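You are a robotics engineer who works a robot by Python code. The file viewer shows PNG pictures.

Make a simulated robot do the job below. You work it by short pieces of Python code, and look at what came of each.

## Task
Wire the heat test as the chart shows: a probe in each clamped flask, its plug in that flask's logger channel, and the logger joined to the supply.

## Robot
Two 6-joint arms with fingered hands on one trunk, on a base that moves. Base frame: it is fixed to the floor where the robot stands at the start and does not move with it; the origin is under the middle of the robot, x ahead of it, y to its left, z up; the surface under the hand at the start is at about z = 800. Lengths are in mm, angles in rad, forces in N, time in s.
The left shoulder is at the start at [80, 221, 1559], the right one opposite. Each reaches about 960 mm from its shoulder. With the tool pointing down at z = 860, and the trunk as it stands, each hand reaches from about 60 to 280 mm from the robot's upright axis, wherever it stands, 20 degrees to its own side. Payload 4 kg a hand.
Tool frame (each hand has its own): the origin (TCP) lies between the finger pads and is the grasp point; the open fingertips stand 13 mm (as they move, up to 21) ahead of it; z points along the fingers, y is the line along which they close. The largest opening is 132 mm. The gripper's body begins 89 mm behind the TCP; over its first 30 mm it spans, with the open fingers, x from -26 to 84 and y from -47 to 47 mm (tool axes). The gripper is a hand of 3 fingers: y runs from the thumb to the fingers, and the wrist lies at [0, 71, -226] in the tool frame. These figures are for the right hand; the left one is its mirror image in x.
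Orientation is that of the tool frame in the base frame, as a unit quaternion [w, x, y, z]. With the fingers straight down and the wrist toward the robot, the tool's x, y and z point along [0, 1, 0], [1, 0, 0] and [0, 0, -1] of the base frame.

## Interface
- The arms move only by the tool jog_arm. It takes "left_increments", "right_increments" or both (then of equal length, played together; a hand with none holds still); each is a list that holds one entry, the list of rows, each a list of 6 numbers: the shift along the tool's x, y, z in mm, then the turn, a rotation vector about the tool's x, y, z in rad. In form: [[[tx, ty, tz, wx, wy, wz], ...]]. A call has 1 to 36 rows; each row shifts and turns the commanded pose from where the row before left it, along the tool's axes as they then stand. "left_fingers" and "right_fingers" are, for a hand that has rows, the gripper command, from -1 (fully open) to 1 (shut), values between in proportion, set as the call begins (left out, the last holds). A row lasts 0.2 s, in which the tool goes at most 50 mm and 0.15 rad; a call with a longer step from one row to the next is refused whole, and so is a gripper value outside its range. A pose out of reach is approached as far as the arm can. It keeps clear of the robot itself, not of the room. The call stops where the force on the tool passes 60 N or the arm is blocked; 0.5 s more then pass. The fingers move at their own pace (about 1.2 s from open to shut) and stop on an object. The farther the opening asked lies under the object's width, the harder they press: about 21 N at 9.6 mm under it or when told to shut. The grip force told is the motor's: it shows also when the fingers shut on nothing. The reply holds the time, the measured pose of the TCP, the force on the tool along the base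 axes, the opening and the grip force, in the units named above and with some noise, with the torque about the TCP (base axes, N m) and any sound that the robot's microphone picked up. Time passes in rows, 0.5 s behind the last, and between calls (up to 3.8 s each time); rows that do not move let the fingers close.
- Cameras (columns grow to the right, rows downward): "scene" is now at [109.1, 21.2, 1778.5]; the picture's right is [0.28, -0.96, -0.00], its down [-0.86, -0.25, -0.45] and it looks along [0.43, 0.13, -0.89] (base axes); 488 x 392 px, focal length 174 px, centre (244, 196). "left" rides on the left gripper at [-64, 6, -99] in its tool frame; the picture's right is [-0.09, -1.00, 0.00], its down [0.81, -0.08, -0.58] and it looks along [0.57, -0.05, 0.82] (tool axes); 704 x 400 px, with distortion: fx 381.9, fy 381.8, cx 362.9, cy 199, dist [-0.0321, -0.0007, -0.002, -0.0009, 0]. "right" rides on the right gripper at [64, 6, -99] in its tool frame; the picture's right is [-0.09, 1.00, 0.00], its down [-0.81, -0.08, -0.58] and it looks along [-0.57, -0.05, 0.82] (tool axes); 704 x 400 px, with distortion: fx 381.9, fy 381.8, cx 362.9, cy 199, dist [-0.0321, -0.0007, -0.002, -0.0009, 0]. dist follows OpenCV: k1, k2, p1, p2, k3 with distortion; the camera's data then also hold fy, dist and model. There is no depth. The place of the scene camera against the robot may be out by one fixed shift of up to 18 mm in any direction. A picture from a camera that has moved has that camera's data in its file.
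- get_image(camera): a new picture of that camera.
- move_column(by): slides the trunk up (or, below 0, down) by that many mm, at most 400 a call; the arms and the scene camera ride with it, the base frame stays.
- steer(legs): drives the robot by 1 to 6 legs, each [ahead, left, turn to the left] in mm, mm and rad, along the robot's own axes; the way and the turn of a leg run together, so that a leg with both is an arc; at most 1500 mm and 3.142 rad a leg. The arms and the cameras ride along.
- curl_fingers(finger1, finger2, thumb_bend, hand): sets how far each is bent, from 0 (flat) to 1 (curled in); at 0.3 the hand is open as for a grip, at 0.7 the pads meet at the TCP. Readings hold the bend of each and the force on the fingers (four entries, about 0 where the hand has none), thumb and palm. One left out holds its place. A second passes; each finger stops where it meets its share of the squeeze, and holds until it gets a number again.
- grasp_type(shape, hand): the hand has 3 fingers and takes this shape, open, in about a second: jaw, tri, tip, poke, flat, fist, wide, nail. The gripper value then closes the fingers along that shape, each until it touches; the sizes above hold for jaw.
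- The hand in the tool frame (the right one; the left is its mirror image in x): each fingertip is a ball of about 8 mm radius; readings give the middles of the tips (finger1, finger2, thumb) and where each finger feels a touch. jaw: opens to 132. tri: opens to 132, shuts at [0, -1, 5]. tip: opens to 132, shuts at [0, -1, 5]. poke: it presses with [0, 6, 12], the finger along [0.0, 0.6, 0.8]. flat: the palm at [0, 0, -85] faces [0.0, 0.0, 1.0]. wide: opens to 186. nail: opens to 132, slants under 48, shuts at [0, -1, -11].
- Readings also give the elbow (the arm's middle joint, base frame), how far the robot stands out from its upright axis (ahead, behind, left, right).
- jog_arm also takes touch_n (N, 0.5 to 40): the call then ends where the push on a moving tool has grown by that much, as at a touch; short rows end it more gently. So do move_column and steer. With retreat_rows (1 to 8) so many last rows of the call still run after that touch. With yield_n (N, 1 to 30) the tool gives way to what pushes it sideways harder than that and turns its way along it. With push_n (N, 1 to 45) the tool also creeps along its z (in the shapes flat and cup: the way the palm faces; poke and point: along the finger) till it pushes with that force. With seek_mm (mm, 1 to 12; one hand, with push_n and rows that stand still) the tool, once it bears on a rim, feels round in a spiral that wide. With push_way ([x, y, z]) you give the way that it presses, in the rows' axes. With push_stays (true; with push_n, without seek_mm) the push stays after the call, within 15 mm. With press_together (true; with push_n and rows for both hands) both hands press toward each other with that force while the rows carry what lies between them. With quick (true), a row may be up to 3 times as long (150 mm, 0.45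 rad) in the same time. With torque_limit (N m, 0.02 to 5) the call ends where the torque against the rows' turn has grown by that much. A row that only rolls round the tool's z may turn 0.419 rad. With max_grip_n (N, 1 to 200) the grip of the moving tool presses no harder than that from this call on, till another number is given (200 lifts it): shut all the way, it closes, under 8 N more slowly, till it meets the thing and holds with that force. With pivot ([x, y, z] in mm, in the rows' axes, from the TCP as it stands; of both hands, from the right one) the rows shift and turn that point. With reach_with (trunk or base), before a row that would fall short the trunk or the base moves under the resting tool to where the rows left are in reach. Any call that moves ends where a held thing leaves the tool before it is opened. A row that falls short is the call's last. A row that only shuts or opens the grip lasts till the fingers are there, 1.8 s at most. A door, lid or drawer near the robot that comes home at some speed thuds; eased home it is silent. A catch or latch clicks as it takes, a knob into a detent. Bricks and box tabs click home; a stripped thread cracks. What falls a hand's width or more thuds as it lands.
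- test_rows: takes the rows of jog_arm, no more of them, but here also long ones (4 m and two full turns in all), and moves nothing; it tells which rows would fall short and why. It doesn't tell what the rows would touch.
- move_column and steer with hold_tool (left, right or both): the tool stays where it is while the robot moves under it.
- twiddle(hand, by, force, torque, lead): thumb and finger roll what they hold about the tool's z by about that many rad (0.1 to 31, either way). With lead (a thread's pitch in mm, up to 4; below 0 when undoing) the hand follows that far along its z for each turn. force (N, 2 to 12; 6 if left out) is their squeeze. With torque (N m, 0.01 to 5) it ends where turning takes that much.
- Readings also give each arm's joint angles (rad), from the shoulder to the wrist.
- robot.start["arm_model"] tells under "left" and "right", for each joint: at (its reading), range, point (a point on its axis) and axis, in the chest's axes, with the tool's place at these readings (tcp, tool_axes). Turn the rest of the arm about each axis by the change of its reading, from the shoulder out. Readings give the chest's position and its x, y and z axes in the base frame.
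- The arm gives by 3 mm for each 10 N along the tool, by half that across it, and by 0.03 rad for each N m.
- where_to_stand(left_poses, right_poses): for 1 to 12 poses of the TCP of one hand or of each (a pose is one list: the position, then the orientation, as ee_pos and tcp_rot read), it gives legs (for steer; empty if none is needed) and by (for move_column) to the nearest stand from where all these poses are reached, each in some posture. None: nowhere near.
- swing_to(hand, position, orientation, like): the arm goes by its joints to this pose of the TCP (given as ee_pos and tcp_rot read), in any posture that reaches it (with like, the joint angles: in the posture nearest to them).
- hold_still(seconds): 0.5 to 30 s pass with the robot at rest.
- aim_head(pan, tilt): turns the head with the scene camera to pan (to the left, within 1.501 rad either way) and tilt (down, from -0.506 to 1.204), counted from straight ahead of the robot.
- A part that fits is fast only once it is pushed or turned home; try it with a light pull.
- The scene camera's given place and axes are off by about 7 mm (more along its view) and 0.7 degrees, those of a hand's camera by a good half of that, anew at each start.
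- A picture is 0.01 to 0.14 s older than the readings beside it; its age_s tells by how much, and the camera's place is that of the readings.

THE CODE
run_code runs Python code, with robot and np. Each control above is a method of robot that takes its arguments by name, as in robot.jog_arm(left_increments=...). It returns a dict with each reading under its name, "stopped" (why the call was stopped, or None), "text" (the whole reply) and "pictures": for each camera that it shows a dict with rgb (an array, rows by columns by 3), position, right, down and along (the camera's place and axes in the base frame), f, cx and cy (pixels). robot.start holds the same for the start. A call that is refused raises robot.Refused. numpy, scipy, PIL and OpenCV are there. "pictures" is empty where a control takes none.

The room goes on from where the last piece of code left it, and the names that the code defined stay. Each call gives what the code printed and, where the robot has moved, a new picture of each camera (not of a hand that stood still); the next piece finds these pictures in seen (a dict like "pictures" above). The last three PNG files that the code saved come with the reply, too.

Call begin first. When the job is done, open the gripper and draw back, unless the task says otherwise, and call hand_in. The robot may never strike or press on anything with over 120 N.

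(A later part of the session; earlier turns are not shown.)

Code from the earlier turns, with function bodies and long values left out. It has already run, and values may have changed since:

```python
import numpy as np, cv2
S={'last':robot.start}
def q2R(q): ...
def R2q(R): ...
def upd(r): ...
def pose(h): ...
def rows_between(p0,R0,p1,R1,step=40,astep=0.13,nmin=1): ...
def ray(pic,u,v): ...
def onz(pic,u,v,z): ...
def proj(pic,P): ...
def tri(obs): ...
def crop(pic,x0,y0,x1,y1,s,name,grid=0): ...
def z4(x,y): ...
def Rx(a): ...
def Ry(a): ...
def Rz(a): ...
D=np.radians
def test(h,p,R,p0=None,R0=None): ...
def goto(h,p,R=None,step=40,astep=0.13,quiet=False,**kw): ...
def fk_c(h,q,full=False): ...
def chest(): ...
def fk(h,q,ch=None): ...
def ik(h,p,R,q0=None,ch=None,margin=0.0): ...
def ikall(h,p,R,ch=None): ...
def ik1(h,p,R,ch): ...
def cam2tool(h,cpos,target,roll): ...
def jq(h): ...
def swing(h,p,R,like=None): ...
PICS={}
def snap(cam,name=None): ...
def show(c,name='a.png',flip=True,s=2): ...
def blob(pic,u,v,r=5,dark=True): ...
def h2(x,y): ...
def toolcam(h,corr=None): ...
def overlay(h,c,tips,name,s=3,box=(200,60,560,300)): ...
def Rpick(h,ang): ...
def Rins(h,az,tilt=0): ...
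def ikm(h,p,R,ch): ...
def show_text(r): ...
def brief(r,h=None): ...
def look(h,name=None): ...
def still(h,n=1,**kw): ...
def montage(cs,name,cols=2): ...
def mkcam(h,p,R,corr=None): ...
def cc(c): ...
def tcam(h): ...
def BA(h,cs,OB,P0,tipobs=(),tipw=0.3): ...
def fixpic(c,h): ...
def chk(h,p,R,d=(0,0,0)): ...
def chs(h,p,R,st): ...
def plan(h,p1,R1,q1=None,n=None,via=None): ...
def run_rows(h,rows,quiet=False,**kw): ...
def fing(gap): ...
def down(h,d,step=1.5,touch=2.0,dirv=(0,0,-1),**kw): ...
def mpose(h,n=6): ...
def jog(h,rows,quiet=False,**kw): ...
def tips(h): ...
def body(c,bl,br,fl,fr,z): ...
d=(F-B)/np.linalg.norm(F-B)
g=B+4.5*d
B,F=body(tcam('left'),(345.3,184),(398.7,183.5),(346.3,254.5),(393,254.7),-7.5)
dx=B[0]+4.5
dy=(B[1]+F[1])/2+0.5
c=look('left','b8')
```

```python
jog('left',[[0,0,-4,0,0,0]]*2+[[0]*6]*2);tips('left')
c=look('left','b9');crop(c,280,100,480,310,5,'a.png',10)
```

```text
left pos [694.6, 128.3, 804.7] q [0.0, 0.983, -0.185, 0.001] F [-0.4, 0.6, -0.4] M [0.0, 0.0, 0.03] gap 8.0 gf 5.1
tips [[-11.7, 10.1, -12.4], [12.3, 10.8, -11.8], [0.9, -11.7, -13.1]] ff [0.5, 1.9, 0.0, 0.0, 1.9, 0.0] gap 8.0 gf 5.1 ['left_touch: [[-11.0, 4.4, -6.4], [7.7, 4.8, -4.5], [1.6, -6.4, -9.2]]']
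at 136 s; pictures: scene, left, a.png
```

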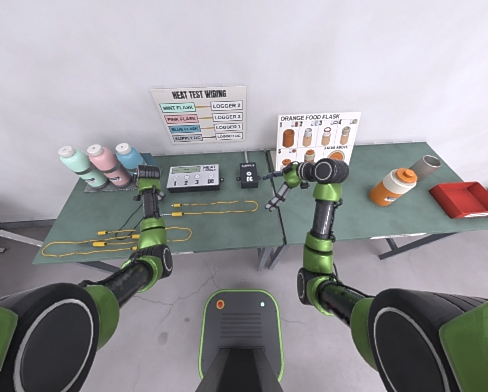

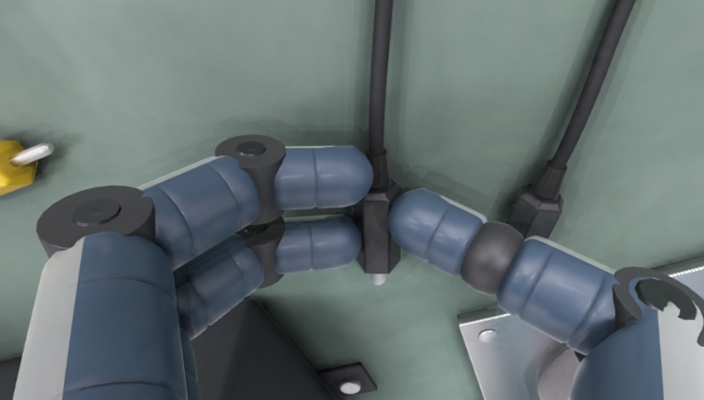

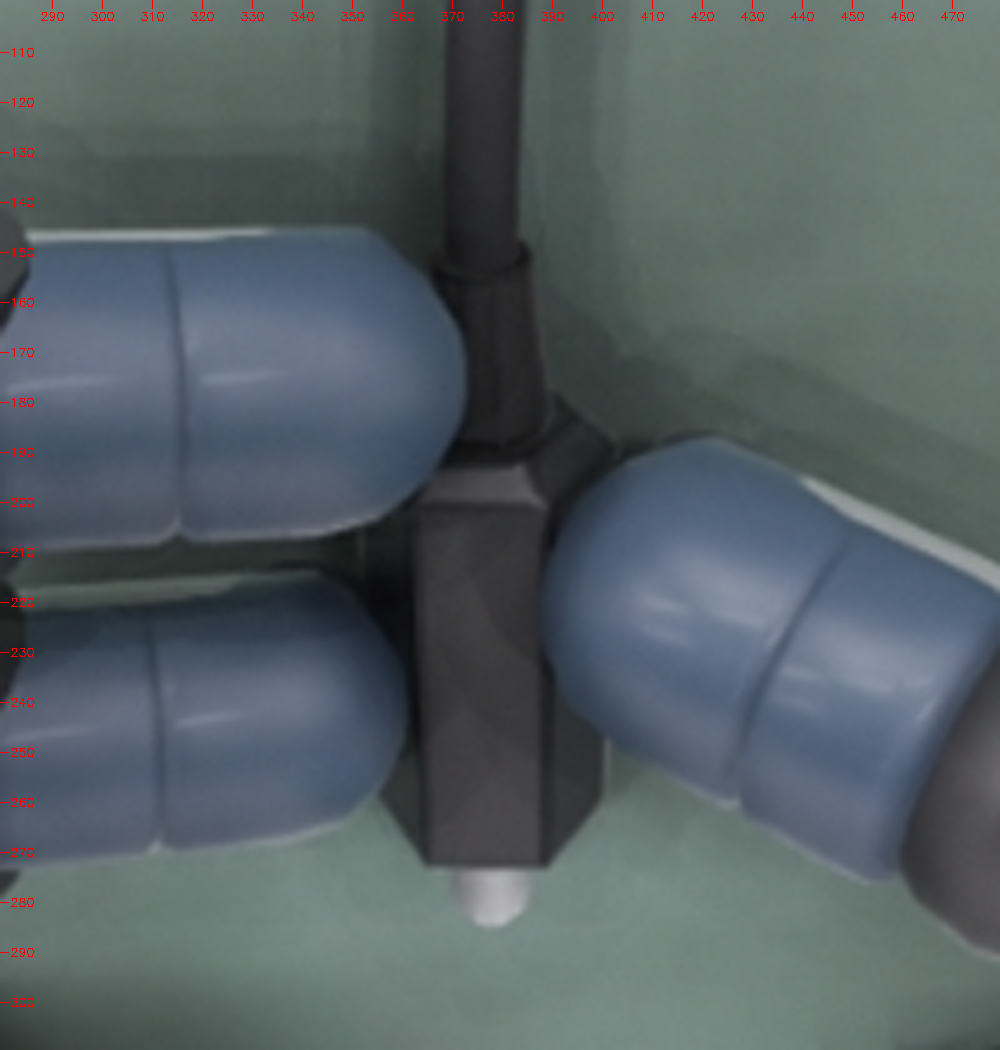

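```python
ims=[]
def zoom(c,box=(300,130,460,310),s=3): return cv2.resize(c['rgb'][box[1]:box[3],box[0]:box[2]],None,fx=s,fy=s,interpolation=cv2.INTER_CUBIC)
jog('left',[[0,0,-3,0,0,0]]+[[0]*6]*5,quiet=True);tips('left');ims.append(zoom(look('left')))
jog('left',[[0]*6]*5,left_fingers=1,max_grip_n=10,quiet=True);tips('left');ims.append(zoom(look('left')))
jog('left',[[0]*6]*5,left_fingers=1,max_grip_n=18,quiet=True);tips('left');ims.append(zoom(look('left')))
montage(ims,'a.png',3)
```

```text
tips [[-11.6, 10.4, -11.0], [12.3, 10.8, -11.8], [0.9, -11.7, -13.1]] ff [0.6, 2.0, 0.0, 0.1, 2.2, 0.0] gap 7.9 gf 4.9 ['left_touch: [[-10.2, 4.1, -6.5], [8.0, 4.6, -4.8], [1.3, -5.7, -9.1]]']
tips [[-12.3, 8.5, -11.1], [12.5, 10.1, -11.4], [-0.8, -10.5, -13.5]] ff [2.5, 4.0, 0.0, 0.0, 5.7, 0.0] gap 6.0 gf 10.1 ['left_touch: [[-11.2, 4.0, -4.9], [9.8, 4.7, -6.5], [0.9, -5.7, -9.0]]']
tips [[-12.3, 8.5, -11.1], [12.5, 10.1, -11.4], [-0.8, -10.3, -13.7]] ff [6.0, 7.7, 0.1, 0.0, 12.4, 0.1] gap 5.7 gf 18.0 ['left_touch: [[-8.3, 3.5, -5.0], [8.7, 4.3, -6.1], [3.3, -5.6, -9.5]]']
at 139 s; pictures: scene, a.png
```

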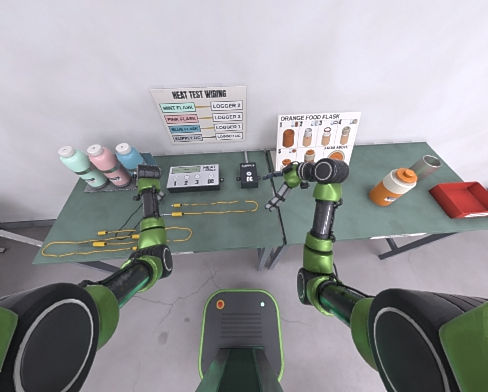

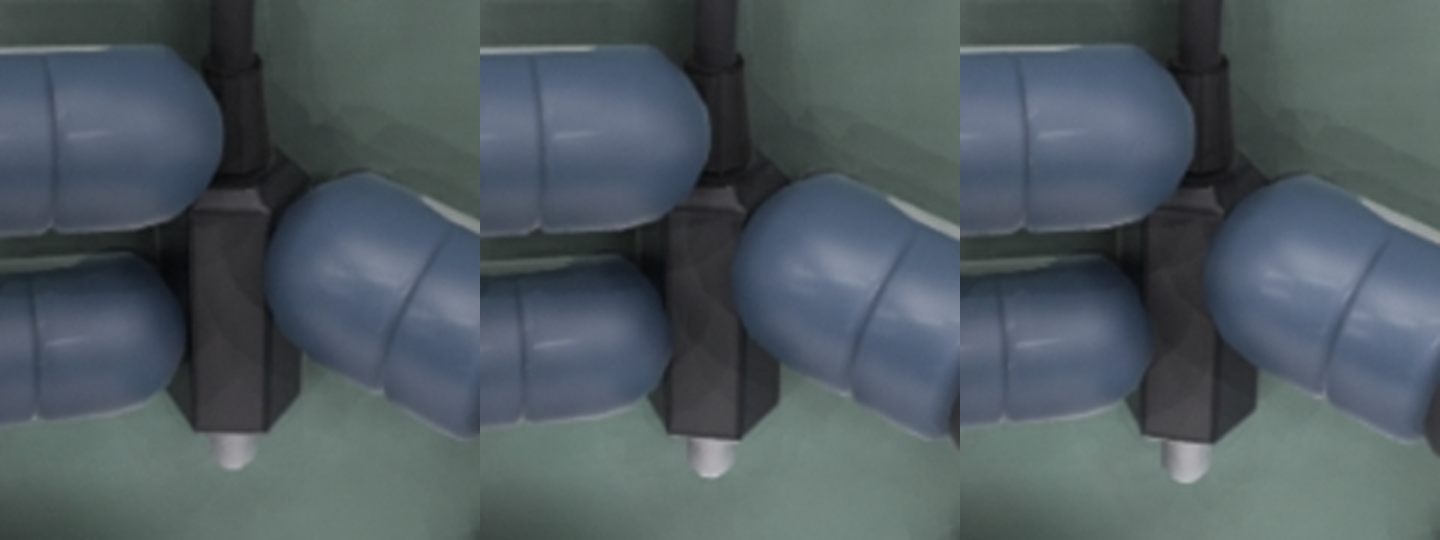

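```python
ims=[]
jog('left',[[0,0,-8,0,0,0]]*4,quiet=True);tips('left');ims.append(zoom(look('left')))
upd(robot.hold_still(seconds=3));tips('left');ims.append(zoom(look('left')))
upd(robot.hold_still(seconds=5));tips('left');ims.append(zoom(look('left')))
montage(ims,'a.png',3)
```

```text
tips [[-12.3, 8.5, -11.1], [12.5, 10.1, -11.4], [-0.8, -10.3, -13.7]] ff [5.9, 8.0, 0.0, 0.0, 12.4, 0.0] gap 5.7 gf 18.0 ['left_touch: [[-7.1, 4.2, -5.1], [8.5, 4.7, -5.3], [2.2, -5.8, -8.5]]']
tips [[-12.3, 8.5, -11.1], [12.5, 10.1, -11.4], [-0.3, -10.6, -12.7]] ff [6.1, 8.8, 0.1, 0.0, 14.0, 0.1] gap 4.3 gf 18.5 ['left_touch: [[-7.6, 3.2, -5.0], [8.0, 4.8, -5.8], [1.7, -5.0, -9.3]]']
tips [[-12.3, 8.5, -11.1], [12.5, 10.1, -11.4], [-0.5, -10.5, -12.4]] ff [5.9, 10.3, 0.0, 0.1, 14.8, 0.0] gap 4.8 gf 18.6 ['left_touch: [[-7.6, 2.5, -4.3], [8.2, 5.3, -4.7], [0.8, -5.5, -9.4]]']
at 149 s; pictures: scene, left, a.png
```

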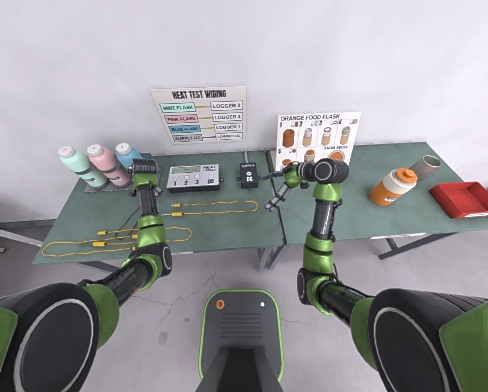

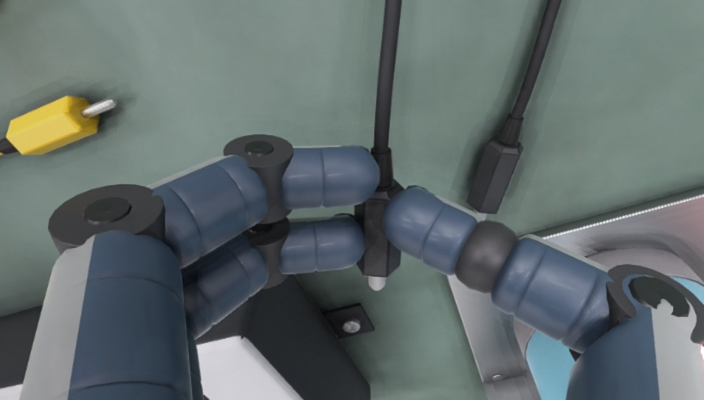

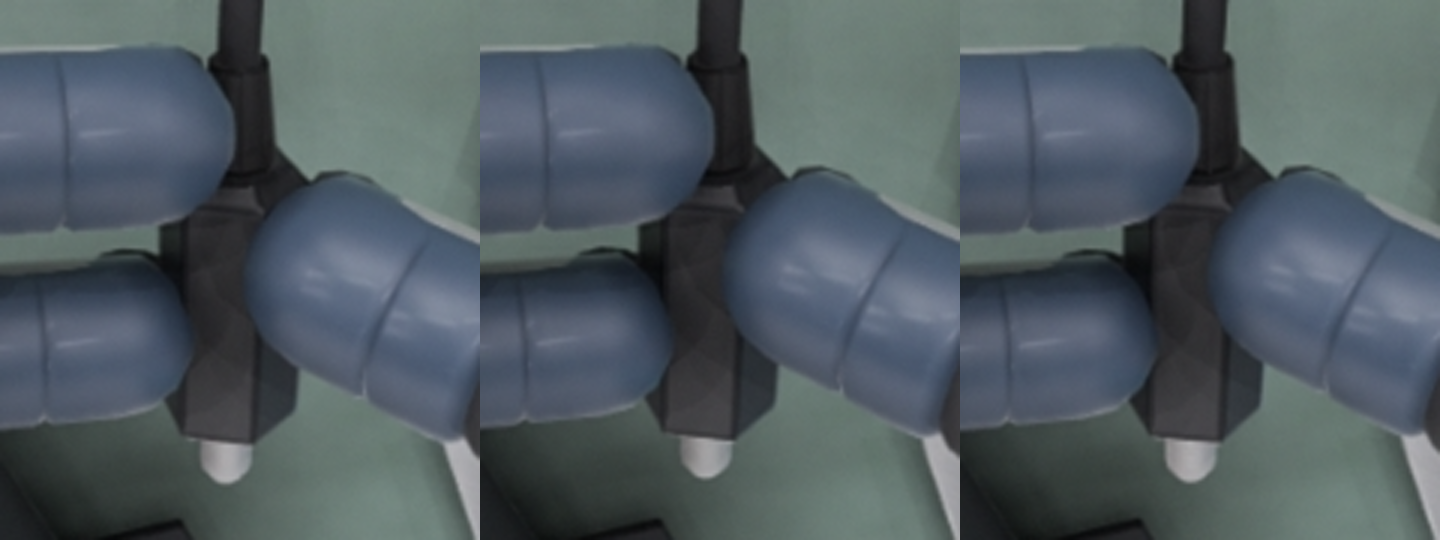

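```python
goto('left',[680,90,930],None,step=15,max_grip_n=16);tips('left')
rows,path,w=plan('left',[760,-120,960],Rins('left',D(-10)),[0.11,0.1,1.6,1.48,-0.98,0.16]);print(len(rows),w)
for p,R,q in path[::4]: print(p,'tip',R[:,0],'z',R[:,2],q.round(2))
```

```text
left pos [680.6, 88.2, 929.6] q [0.0, 0.983, -0.185, 0.001] F [0.1, 0.9, -0.5] M [0.03, 0.0, 0.0] gap 4.1 gf 15.5
tips [[-12.3, 8.2, -11.2], [12.5, 10.1, -11.4], [-0.6, -11.1, -12.3]] ff [5.3, 9.7, 0.0, 0.0, 13.9, 0.1] gap 4.1 gf 15.5 ['left_touch: [[-7.3, 3.2, -3.7], [8.0, 5.3, -5.2], [0.1, -6.3, -8.8]]']
39 0.006349030751221943
[680.6  88.2 929.6] tip [ 0.932 -0.364  0.002] z [ 0.002 -0.    -1.   ] [ 0.21  0.4   0.    1.71 -0.57 -1.67 -2.34]
[692.363  57.356 934.104] tip [ 0.922 -0.2    0.331] z [ 0.255 -0.327 -0.91 ] [ 0.32  0.34  0.    1.82 -0.21 -1.66 -2.1 ]
[704.126  26.511 938.607] tip [0.866 0.132 0.483] z [ 0.458 -0.599 -0.657] [ 0.42  0.28  0.    1.82  0.15 -1.61 -1.8 ]
[715.889  -4.333 943.111] tip [0.778 0.51  0.366] z [ 0.62  -0.717 -0.319] [ 0.48  0.21  0.    1.75  0.48 -1.54 -1.48]
[727.652 -35.178 947.615] tip [ 0.652  0.758 -0.009] z [ 0.758 -0.652 -0.016] [ 0.46  0.14  0.    1.68  0.78 -1.45 -1.11]
[739.415 -66.022 952.119] tip [ 0.465  0.729 -0.502] z [ 0.876 -0.46   0.143] [ 0.39  0.07  0.    1.64  1.06 -1.34 -0.7 ]
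[751.178 -96.867 956.622] tip [ 0.213  0.391 -0.895] z [ 0.959 -0.258  0.115] [ 0.27  0.02  0.    1.64  1.33 -1.19 -0.24]
at 150 s; pictures: scene, left
```

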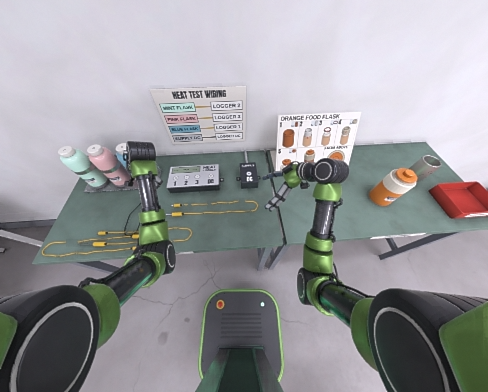

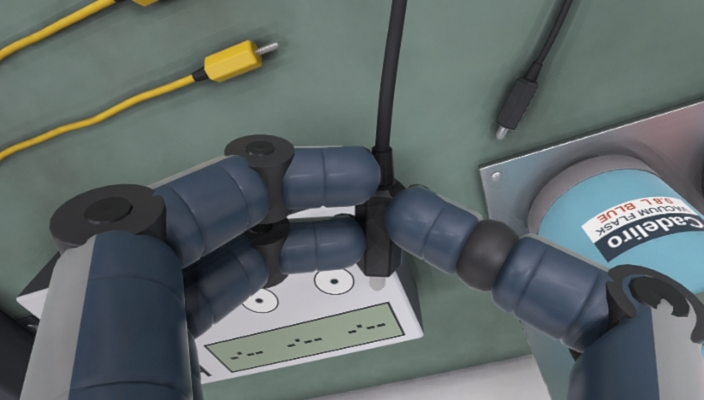

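```python
run_rows('left',rows[:22]);tips('left');c1=look('left');c2=look('right')
run_rows('left',rows[22:]);tips('left');c3=look('left');c4=look('right')
montage([c1,c2['rgb'][::-1,::-1],c3,c4['rgb'][::-1,::-1]],'a.png')
```

```text
left pos [733.5, -54.0, 951.3] q [0.7, 0.53, 0.411, 0.244] F [0.7, -0.3, -0.3] M [0.04, 0.01, 0.0] gap 2.0 gf 16.2
[ 0.429  0.086  0.     1.674  0.956 -1.401 -0.852]
tips [[-12.0, 3.7, -12.3], [12.5, 10.1, -11.4], [0.7, -9.7, -13.4]] ff [5.0, 15.5, 0.0, 0.0, 12.6, 0.0] gap 2.0 gf 16.2 ['left_touch: [[-6.8, 1.9, -7.3], [7.7, 5.5, -4.1], [2.8, -6.2, -6.6]]']
left pos [761.1, -118.7, 960.9] q [0.703, 0.063, 0.706, -0.06] F [0.2, 0.0, -0.6] M [0.01, -0.03, 0.01] gap 2.0 gf 16.2
[ 0.187 -0.005  0.     1.684  1.504 -1.061  0.126]
tips [[-11.7, 2.9, -14.7], [12.9, 11.6, -11.1], [0.2, -8.7, -13.6]] ff [1.6, 11.5, 0.0, 0.0, 13.1, 0.0] gap 2.0 gf 16.2 ['left_touch: [[-6.4, -1.0, -10.6], [9.8, 6.1, -6.0], [4.2, -5.3, -6.2]]']
at 160 s; pictures: scene, left, a.png
```

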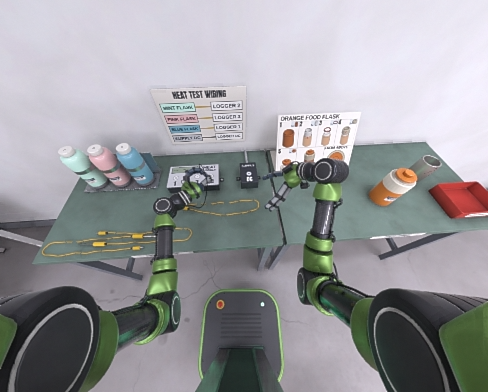

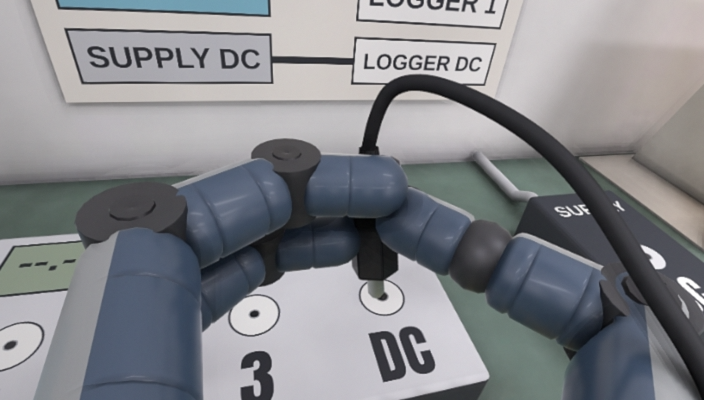

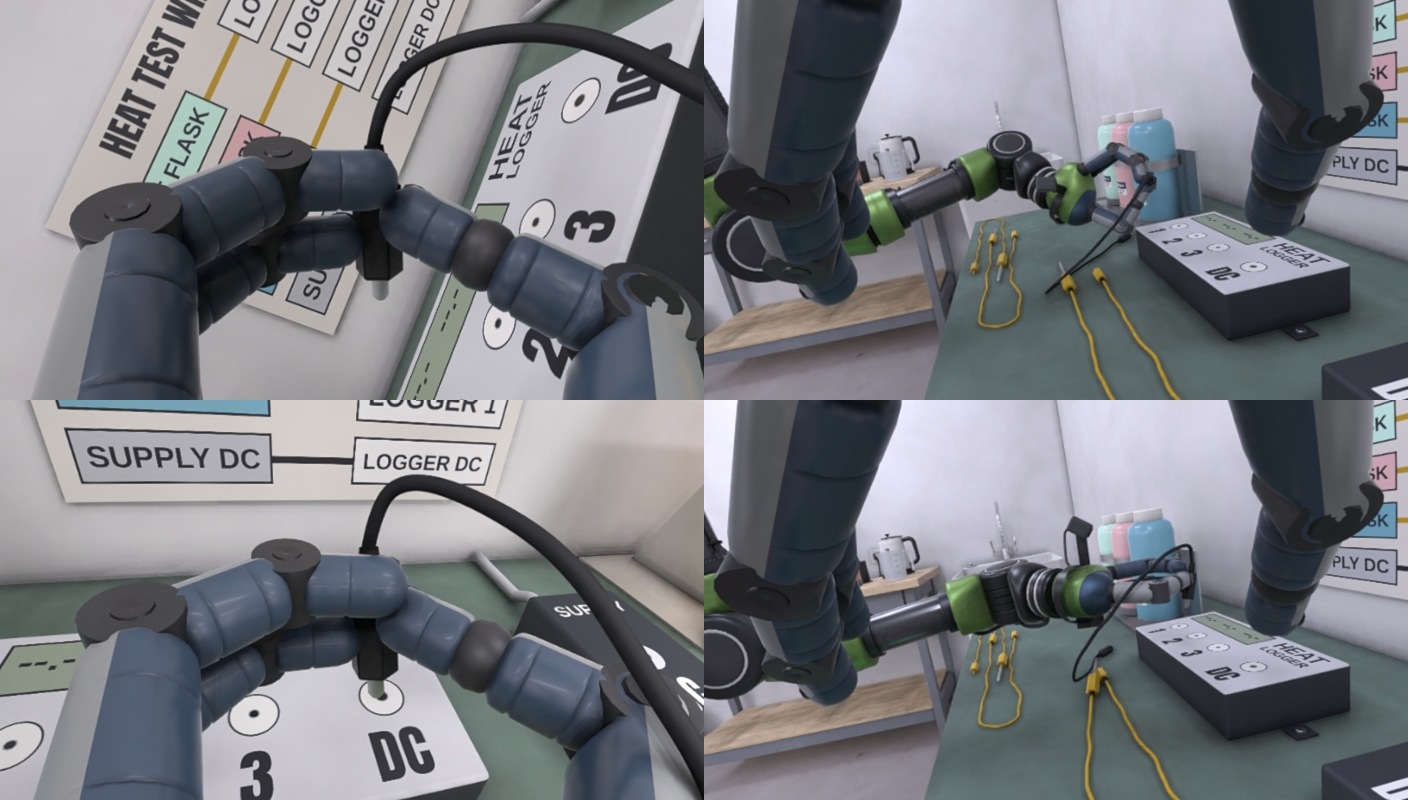

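```python
for roll in (180,195,210):
  for cp in ([830,-400,960],[860,-390,960]):
    p,R=cam2tool('right',cp,[800,-140,900],D(roll));q,e=ik('right',p,R);print(roll,p,q.round(2),round(e,1))
```

```text
180 [ 817.323 -286.054  929.554] [-0.14  0.63  0.    1.16  0.64 -1.02 -3.  ] 8.1
180 [ 833.727 -278.526  929.105] [-0.15  0.71  0.    1.04  0.61 -1.02 -3.  ] 25.0
195 [ 816.263 -286.173  929.571] [-0.13  0.77  0.    0.93  0.61 -1.13 -2.9 ] 0.0
195 [ 832.689 -278.771  929.122] [-0.14  0.89  0.    0.72  0.64 -1.09 -3.  ] 8.8
210 [ 815.237 -286.225  929.856] [-0.13  0.95  0.    0.6   0.56 -1.19 -2.78] 0.0
210 [ 831.677 -278.945  929.407] [-0.14  1.15  0.    0.21  0.63 -1.03 -2.99] 10.5
at 160 s; pictures: none, as the robot has not moved
```

```python
p,R=cam2tool('right',[810,-400,965],[790,-140,905],D(200));print(p)
goto('right',[720,-380,1000],None)
goto('right',p,R);still('right',2)
cr=look('right','s1');cl=look('left','s1l')
crop(cr,230,120,450,330,5,'a.png',10);crop(cl,310,130,450,320,5,'b.png',10);tips('left')
```

```text
[ 800.261 -285.768  934.545]
right pos [720.1, -379.8, 1001.2] q [0.221, -0.651, 0.66, 0.301] F [0.3, 0.6, -0.1] M [-0.02, 0.0, 0.0] gap 130.9 gf 0.1
right pos [799.8, -286.8, 933.6] q [0.15, -0.641, 0.668, 0.348] F [0.2, 0.3, -0.2] M [0.01, 0.0, -0.02] gap 130.9 gf 0.0
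tips [[-11.7, 2.9, -14.7], [12.9, 11.6, -11.1], [0.2, -8.7, -13.6]] ff [1.8, 11.6, 0.0, 0.0, 13.1, 0.0] gap 2.0 gf 15.6 ['left_touch: [[-6.9, -0.1, -10.6], [10.3, 6.1, -6.3], [3.6, -4.9, -5.9]]']
at 164 s; pictures: scene, right, a.png, b.png
```

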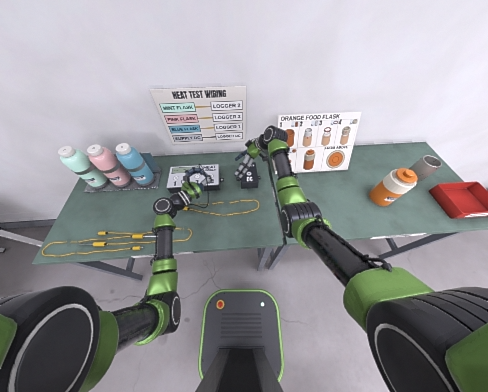

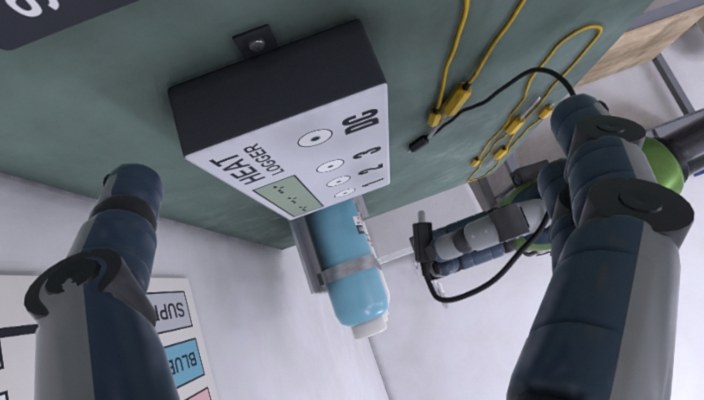

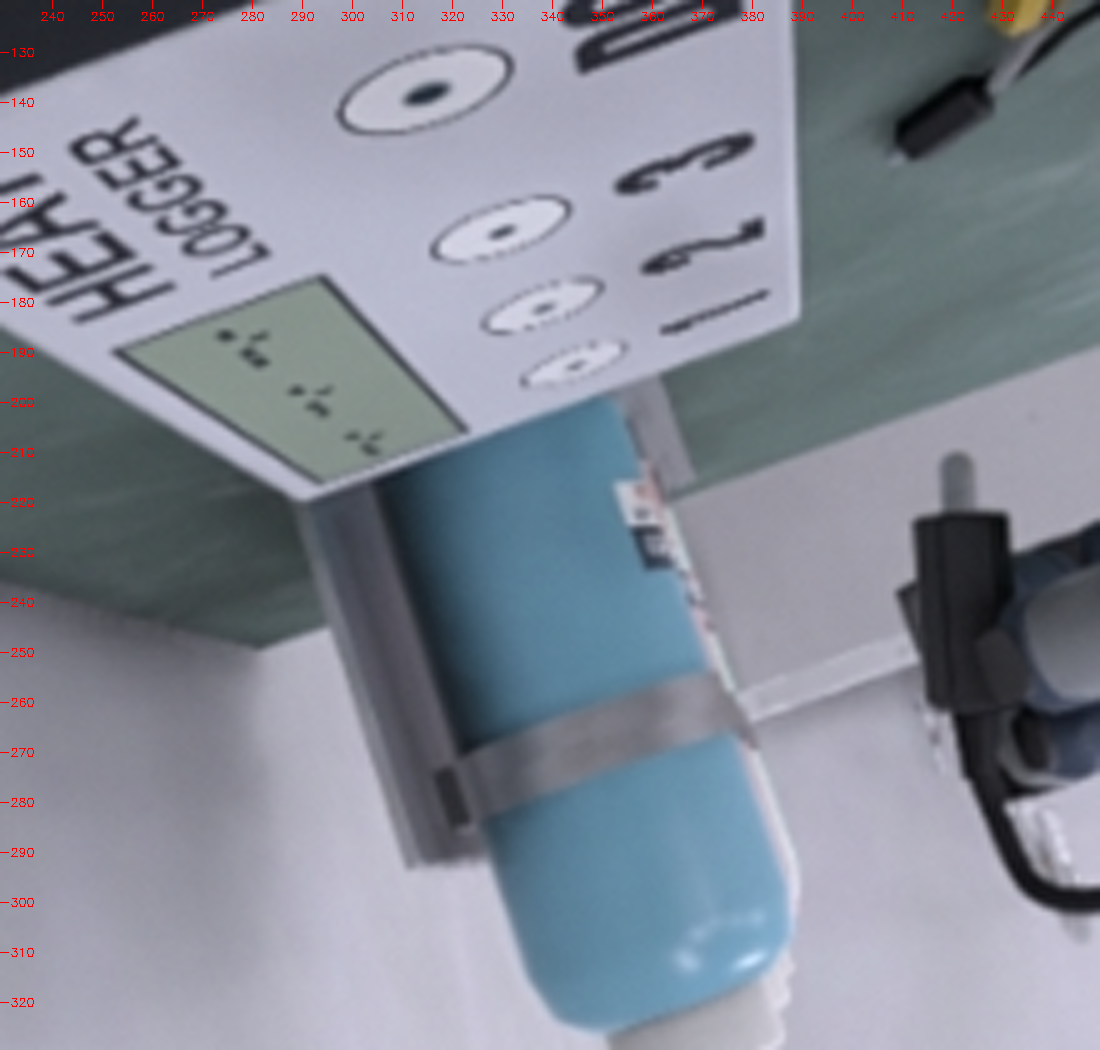

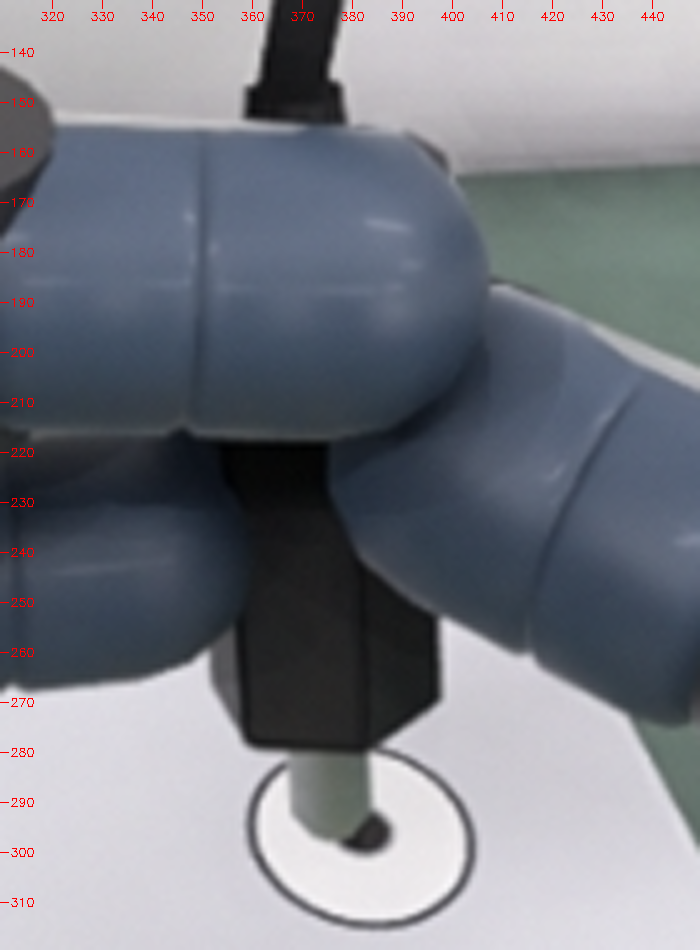

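```python
L,Rr=cc(cl),cc(cr)
def totool(h,P):
    p,R=pose(h);return R.T@(np.array(P)-p)
tip,e1=tri([(L,375.5,293),(Rr,421,211)]);boot,e2=tri([(L,368.5,150),(Rr,426,275)]);fr,e3=tri([(L,374.5,265),(Rr,421.7,222.5)])
print(tip,e1,boot,e2,fr,e3);print(totool('left',tip),totool('left',fr),totool('left',boot))
d=(tip-boot)/np.linalg.norm(tip-boot);print(d,np.linalg.norm(tip-boot))
print(tri([(L,382.3,296.3),(Rr,*blob(cr,315,138,5))]))
```

```text
[ 747.3 -121.9  927.9] [1.1, 1.1] [ 760.8 -118.   973.1] [1.1, 1.1] [ 750.5 -121.6  936.6] [0.4, 0.4]
[ 33.421  -4.927 -10.992] [24.712 -4.019 -7.934] [-11.797   1.555   1.409]
[-0.285 -0.082 -0.955] 47.33392018415551
(array([ 805. , -145.5,  855.7]), [1.3, 1.3])
at 164 s; pictures: none, as the robot has not moved
```

```python
tipT=totool('left',tip)
Rw=Rins('left',D(0),D(-5))@Rz(D(8))
hole=np.array([805.5,-145.2,855.])
p=hole+[0,0,30]-Rw@tipT;print(p,ik('left',p,Rw))
goto('left',p,Rw,step=12,astep=0.05)
goto('left',p-[0,0,18],Rw,step=6);still('left',2);tips('left')
def pair(nm=None,lb=(310,130,450,330),rb=None,s=5):
    global cl,cr,L,Rr
    cl=look('left');cr=look('right');L,Rr=cc(cl),cc(cr)
    crop(cl,*lb,s,'l.png',10);crop(cr,*rb,s+1,'r.png',10)
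pair(rb=(270,100,420,240))
```

```text
[ 813.506 -144.973  919.611] (array([ 0.014,  0.108,  0.   ,  1.394,  1.617, -0.703, -0.242]), 0.011996684876989273)
left pos [814.2, -144.3, 919.4] q [0.737, 0.043, 0.673, 0.049] F [-0.1, 0.2, 0.1] M [0.01, -0.03, -0.02] gap 2.0 gf 16.1
left pos [812.4, -146.4, 900.8] q [0.736, 0.048, 0.673, 0.053] F [-0.1, -0.1, 0.0] M [0.01, 0.0, 0.01] gap 2.0 gf 16.3
tips [[-11.7, 2.9, -14.7], [12.9, 11.6, -11.1], [0.2, -8.7, -13.6]] ff [1.9, 12.0, 0.0, 0.1, 13.0, 0.0] gap 2.0 gf 16.0 ['left_touch: [[-7.2, -1.2, -10.9], [9.7, 5.8, -6.1], [3.9, -5.1, -6.5]]']
at 168 s; pictures: scene, left, l.png, r.png
```

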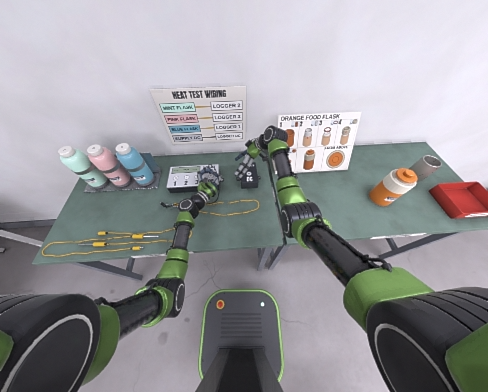

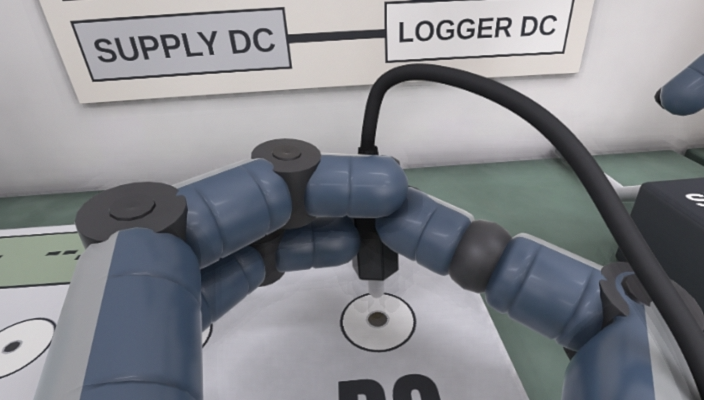

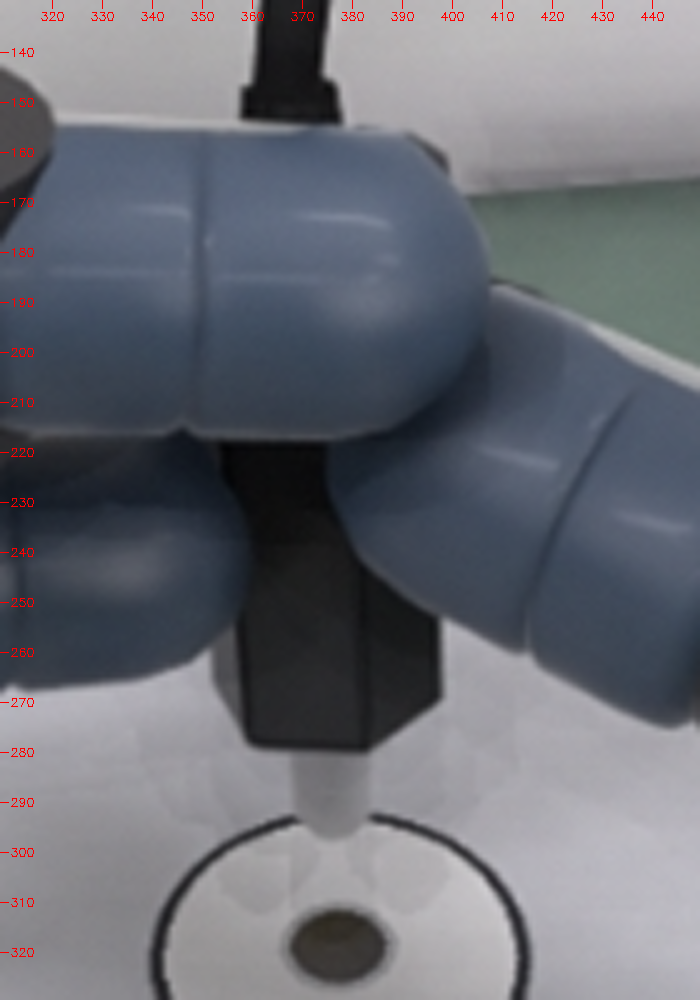

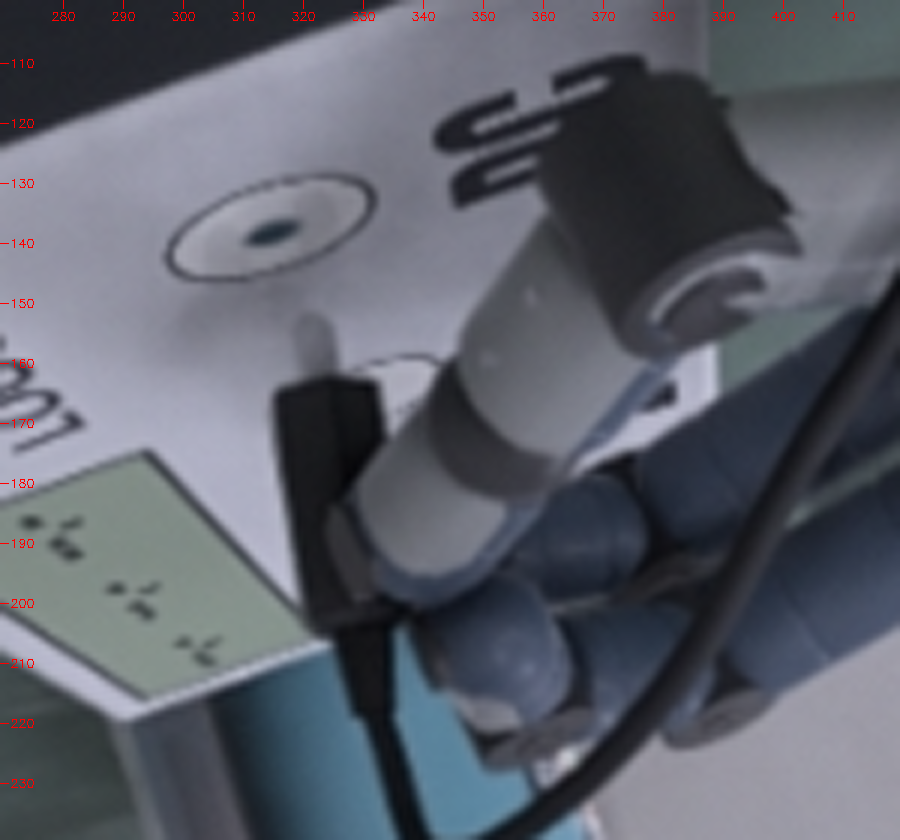

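```python
def offs(tl,tr,hl,hr,bl=None,br=None):
    t,e1=tri([(L,*tl),(Rr,*tr)]);h,e2=tri([(L,*hl),(Rr,*hr)]);print('tip',t,e1,'hole',h,e2,'hole-tip',h-t)
    if bl is not None:
        b,e3=tri([(L,*bl),(Rr,*br)]);d=(t-b)/np.linalg.norm(t-b);print('axis',d,e3,'len',np.linalg.norm(t-b).round(1))
    return h-t
o=offs((375.7,290.5),(321.5,155),blob(cl,377.5,318.8,13),blob(cr,315,138,5),(368,150),(331.7,218.5))
```

```text
tip [ 803.9 -146.4  868.8] [2.2, 2.2] hole [ 804.4 -146.4  855.4] [2.1, 2.1] hole-tip [  0.5   0.  -13.4]
axis [-0.177 -0.006 -0.984] [2.2, 2.2] len 46.4
at 168 s; pictures: none, as the robot has not moved
```

```python
def wj(h,v,n=1,pad=2,quiet=False,**kw):
    p,R=pose(h);d=R.T@np.array(v,float)/n
    return jog(h,[list(d)+[0,0,0]]*n+[[0]*6]*pad,quiet=quiet,**kw)
wj('left',[0.5,0,-8.5],5,touch_n=2)
pair(lb=(330,230,430,340),rb=(285,115,365,225),s=8)
```

```text
left pos [813.5, -144.7, 892.5] q [0.736, 0.048, 0.673, 0.053] F [0.0, -0.9, -0.5] M [0.0, 0.0, -0.01] gap 2.0 gf 15.5
at 170 s; pictures: scene, left, l.png, r.png
```

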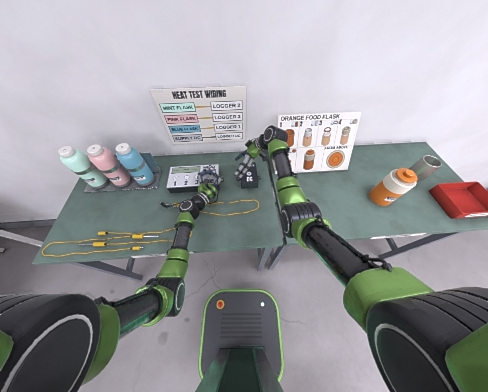

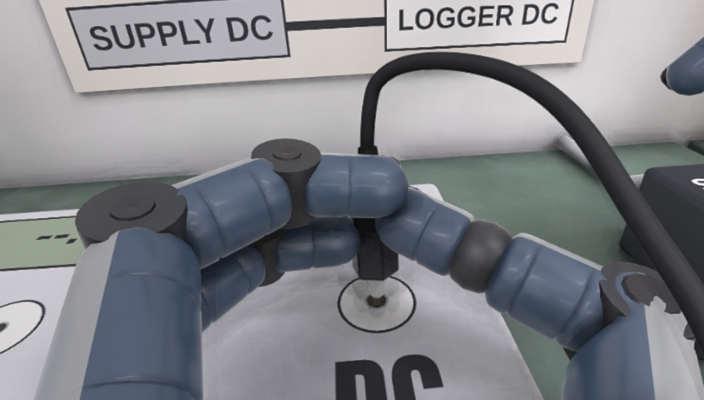

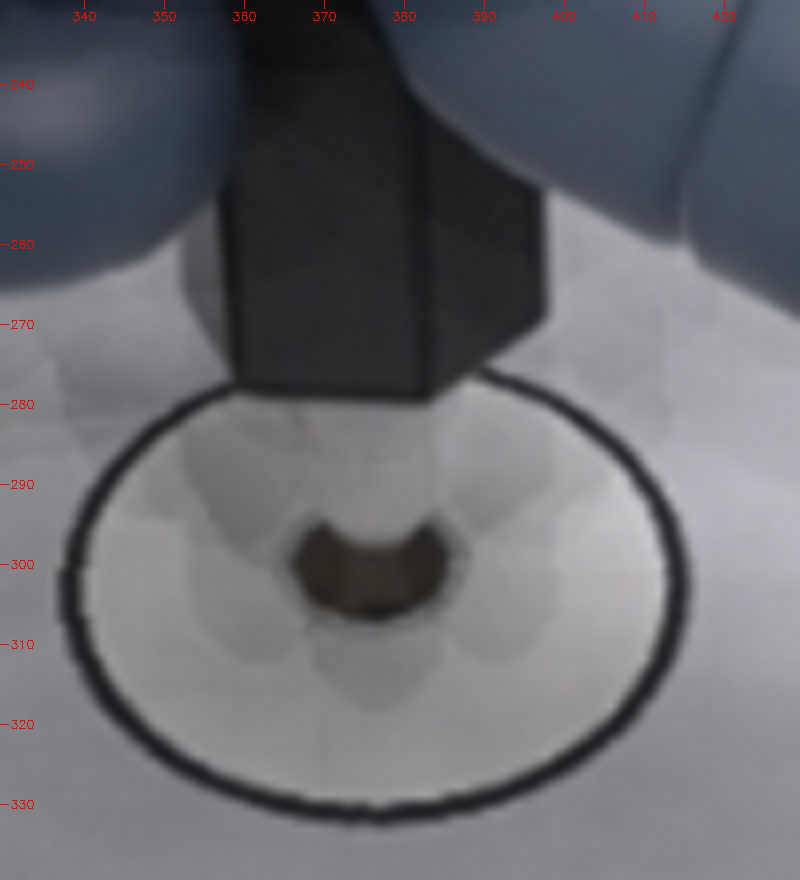

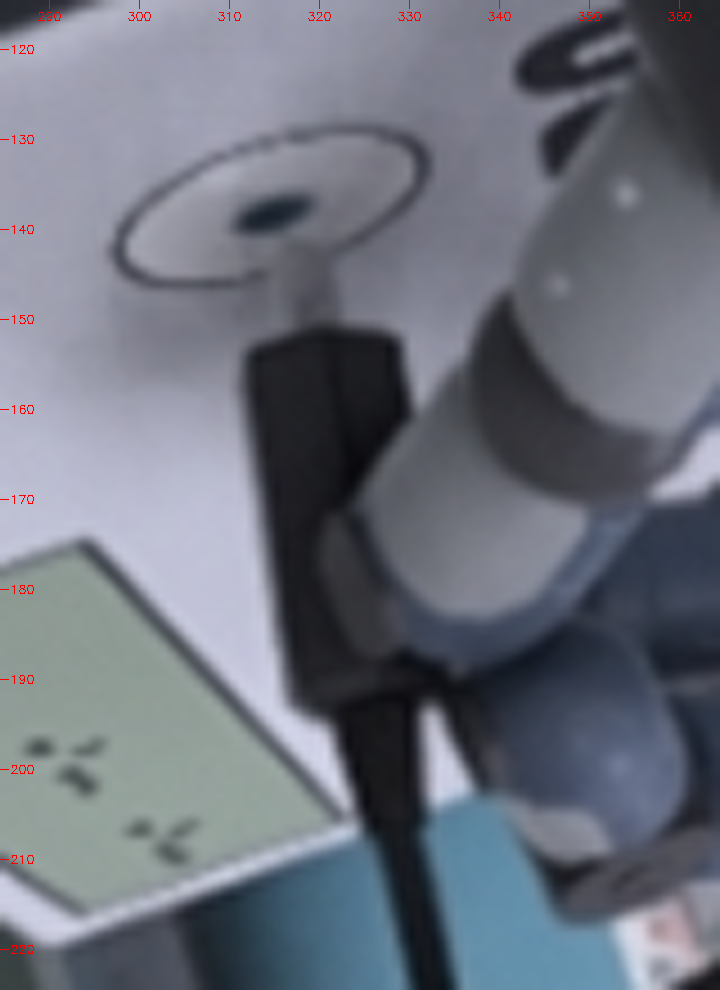

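```python
wj('left',[0.3,0,-9],9,touch_n=2.5);tips('left')
pair(lb=(330,150,430,340),rb=(285,115,365,225),s=6)
```

```text
left pos [812.3, -145.5, 886.9] q [0.736, 0.048, 0.673, 0.053] F [0.1, 0.5, 0.0] M [0.02, -0.02, 0.04] gap 2.0 gf 15.7
STOPPED stopped in row 8 (left hand): the force on the tool changed by as much as was asked; the commanded pose now lies on the row's line, as far along as the tool got
stopped in row 8 (left hand): the force on the tool changed by as much as was asked; the commanded pose now lies on the row's line, as far along as the tool got
tips [[-11.7, 2.9, -14.7], [12.9, 11.6, -11.1], [0.2, -8.7, -13.6]] ff [2.5, 11.8, 0.0, 0.0, 12.7, 0.0] gap 2.0 gf 15.7 ['left_touch: [[-7.3, -1.4, -10.5], [9.7, 6.3, -6.2], [4.2, -4.8, -4.6]]']
at 172 s; pictures: scene, left, l.png, r.png
```

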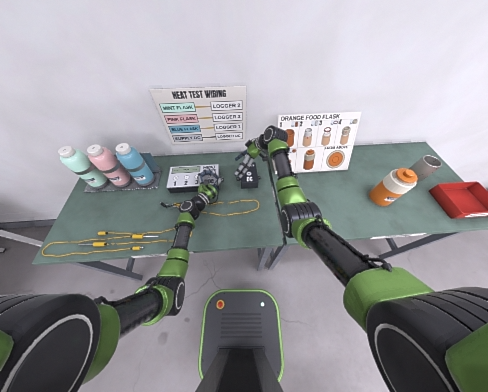

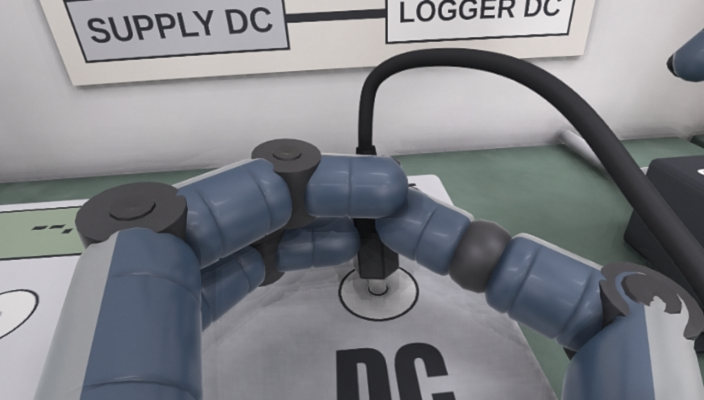

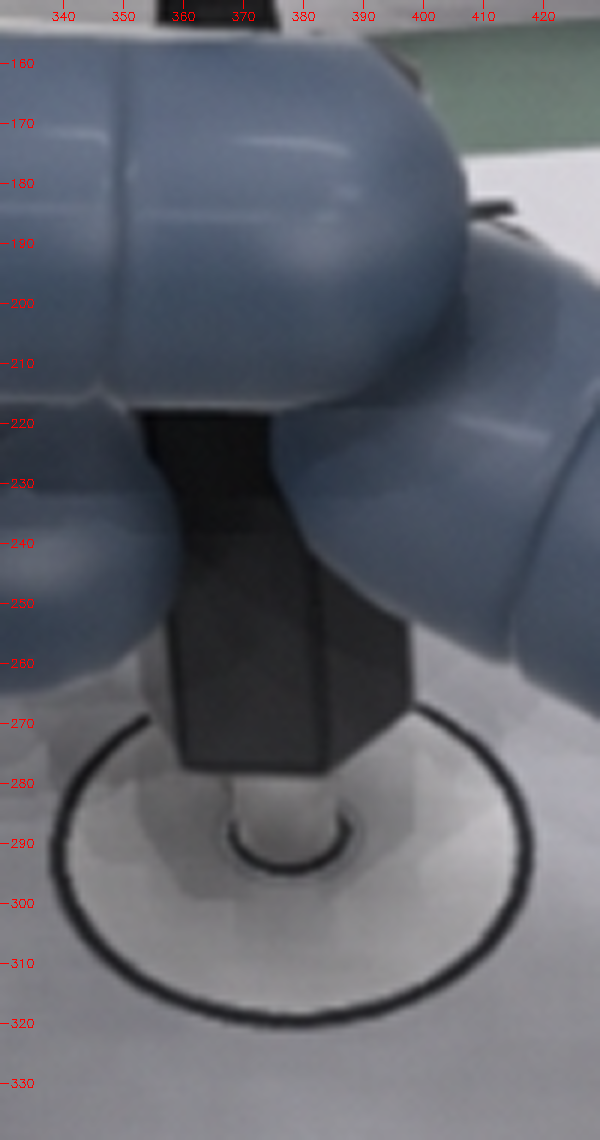

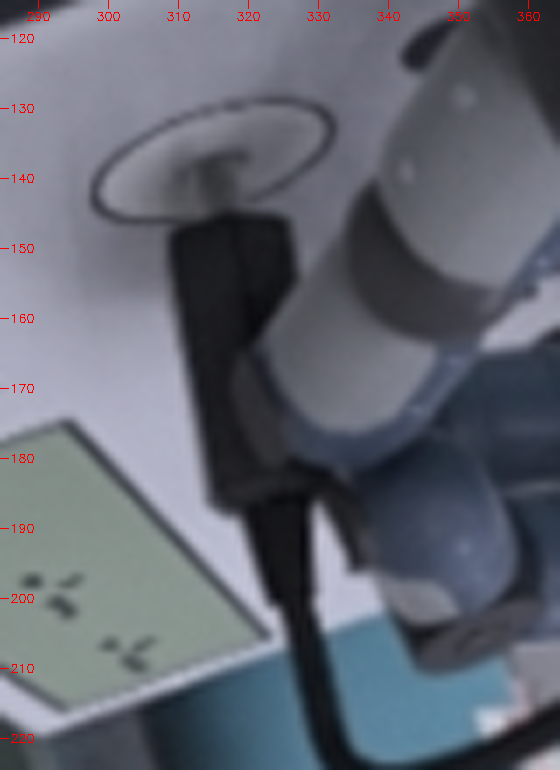

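```python
def mf(h): return np.array(S['last'].get(h+'_mean force',S['last'][h+'_ft_force']))
ims=[]
for i in range(3):
    r=wj('left',[-0.5,0,-1.2],2,pad=3,quiet=True);print(r['left_ee_pos'],mf('left'),r['stopped']);show_text(r);tips('left')
    ims.append(zoom(look('right'),(285,115,365,225),5))
    if mf('left')[2]>8: break
montage(ims,'a.png',3)
```

```text
[812.1, -145.7, 886.8] [0.65 0.31 2.51] None
tips [[-11.4, 1.4, -15.3], [12.9, 11.6, -11.1], [-0.3, -9.3, -13.1]] ff [4.6, 11.7, 0.0, 0.1, 11.5, 0.0] gap 0.6 gf 15.6 ['left_touch: [[-6.5, -0.7, -8.7], [9.9, 6.1, -6.1], [2.8, -4.9, -5.3]]']
[813.1, -145.7, 887.3] [1.35 0.16 3.35] None
tips [[-11.4, 1.4, -15.3], [12.9, 11.6, -11.1], [-0.3, -9.3, -13.1]] ff [4.6, 11.5, 0.0, 0.1, 11.6, 0.0] gap 0.5 gf 16.1 ['left_touch: [[-6.6, -1.0, -8.5], [10.0, 5.7, -4.5], [3.9, -5.0, -4.8]]']
[813.0, -146.0, 887.0] [1.06 0.67 6.21] None
tips [[-11.4, 1.4, -15.3], [12.2, 10.6, -8.3], [-0.3, -9.3, -13.1]] ff [6.0, 11.2, 0.0, 0.1, 11.6, 0.0] gap 0.5 gf 16.0 ['left_touch: [[-7.6, -1.0, -8.7], [9.6, 5.4, -4.8], [3.3, -4.9, -5.1]]']
at 175 s; pictures: scene, a.png
```

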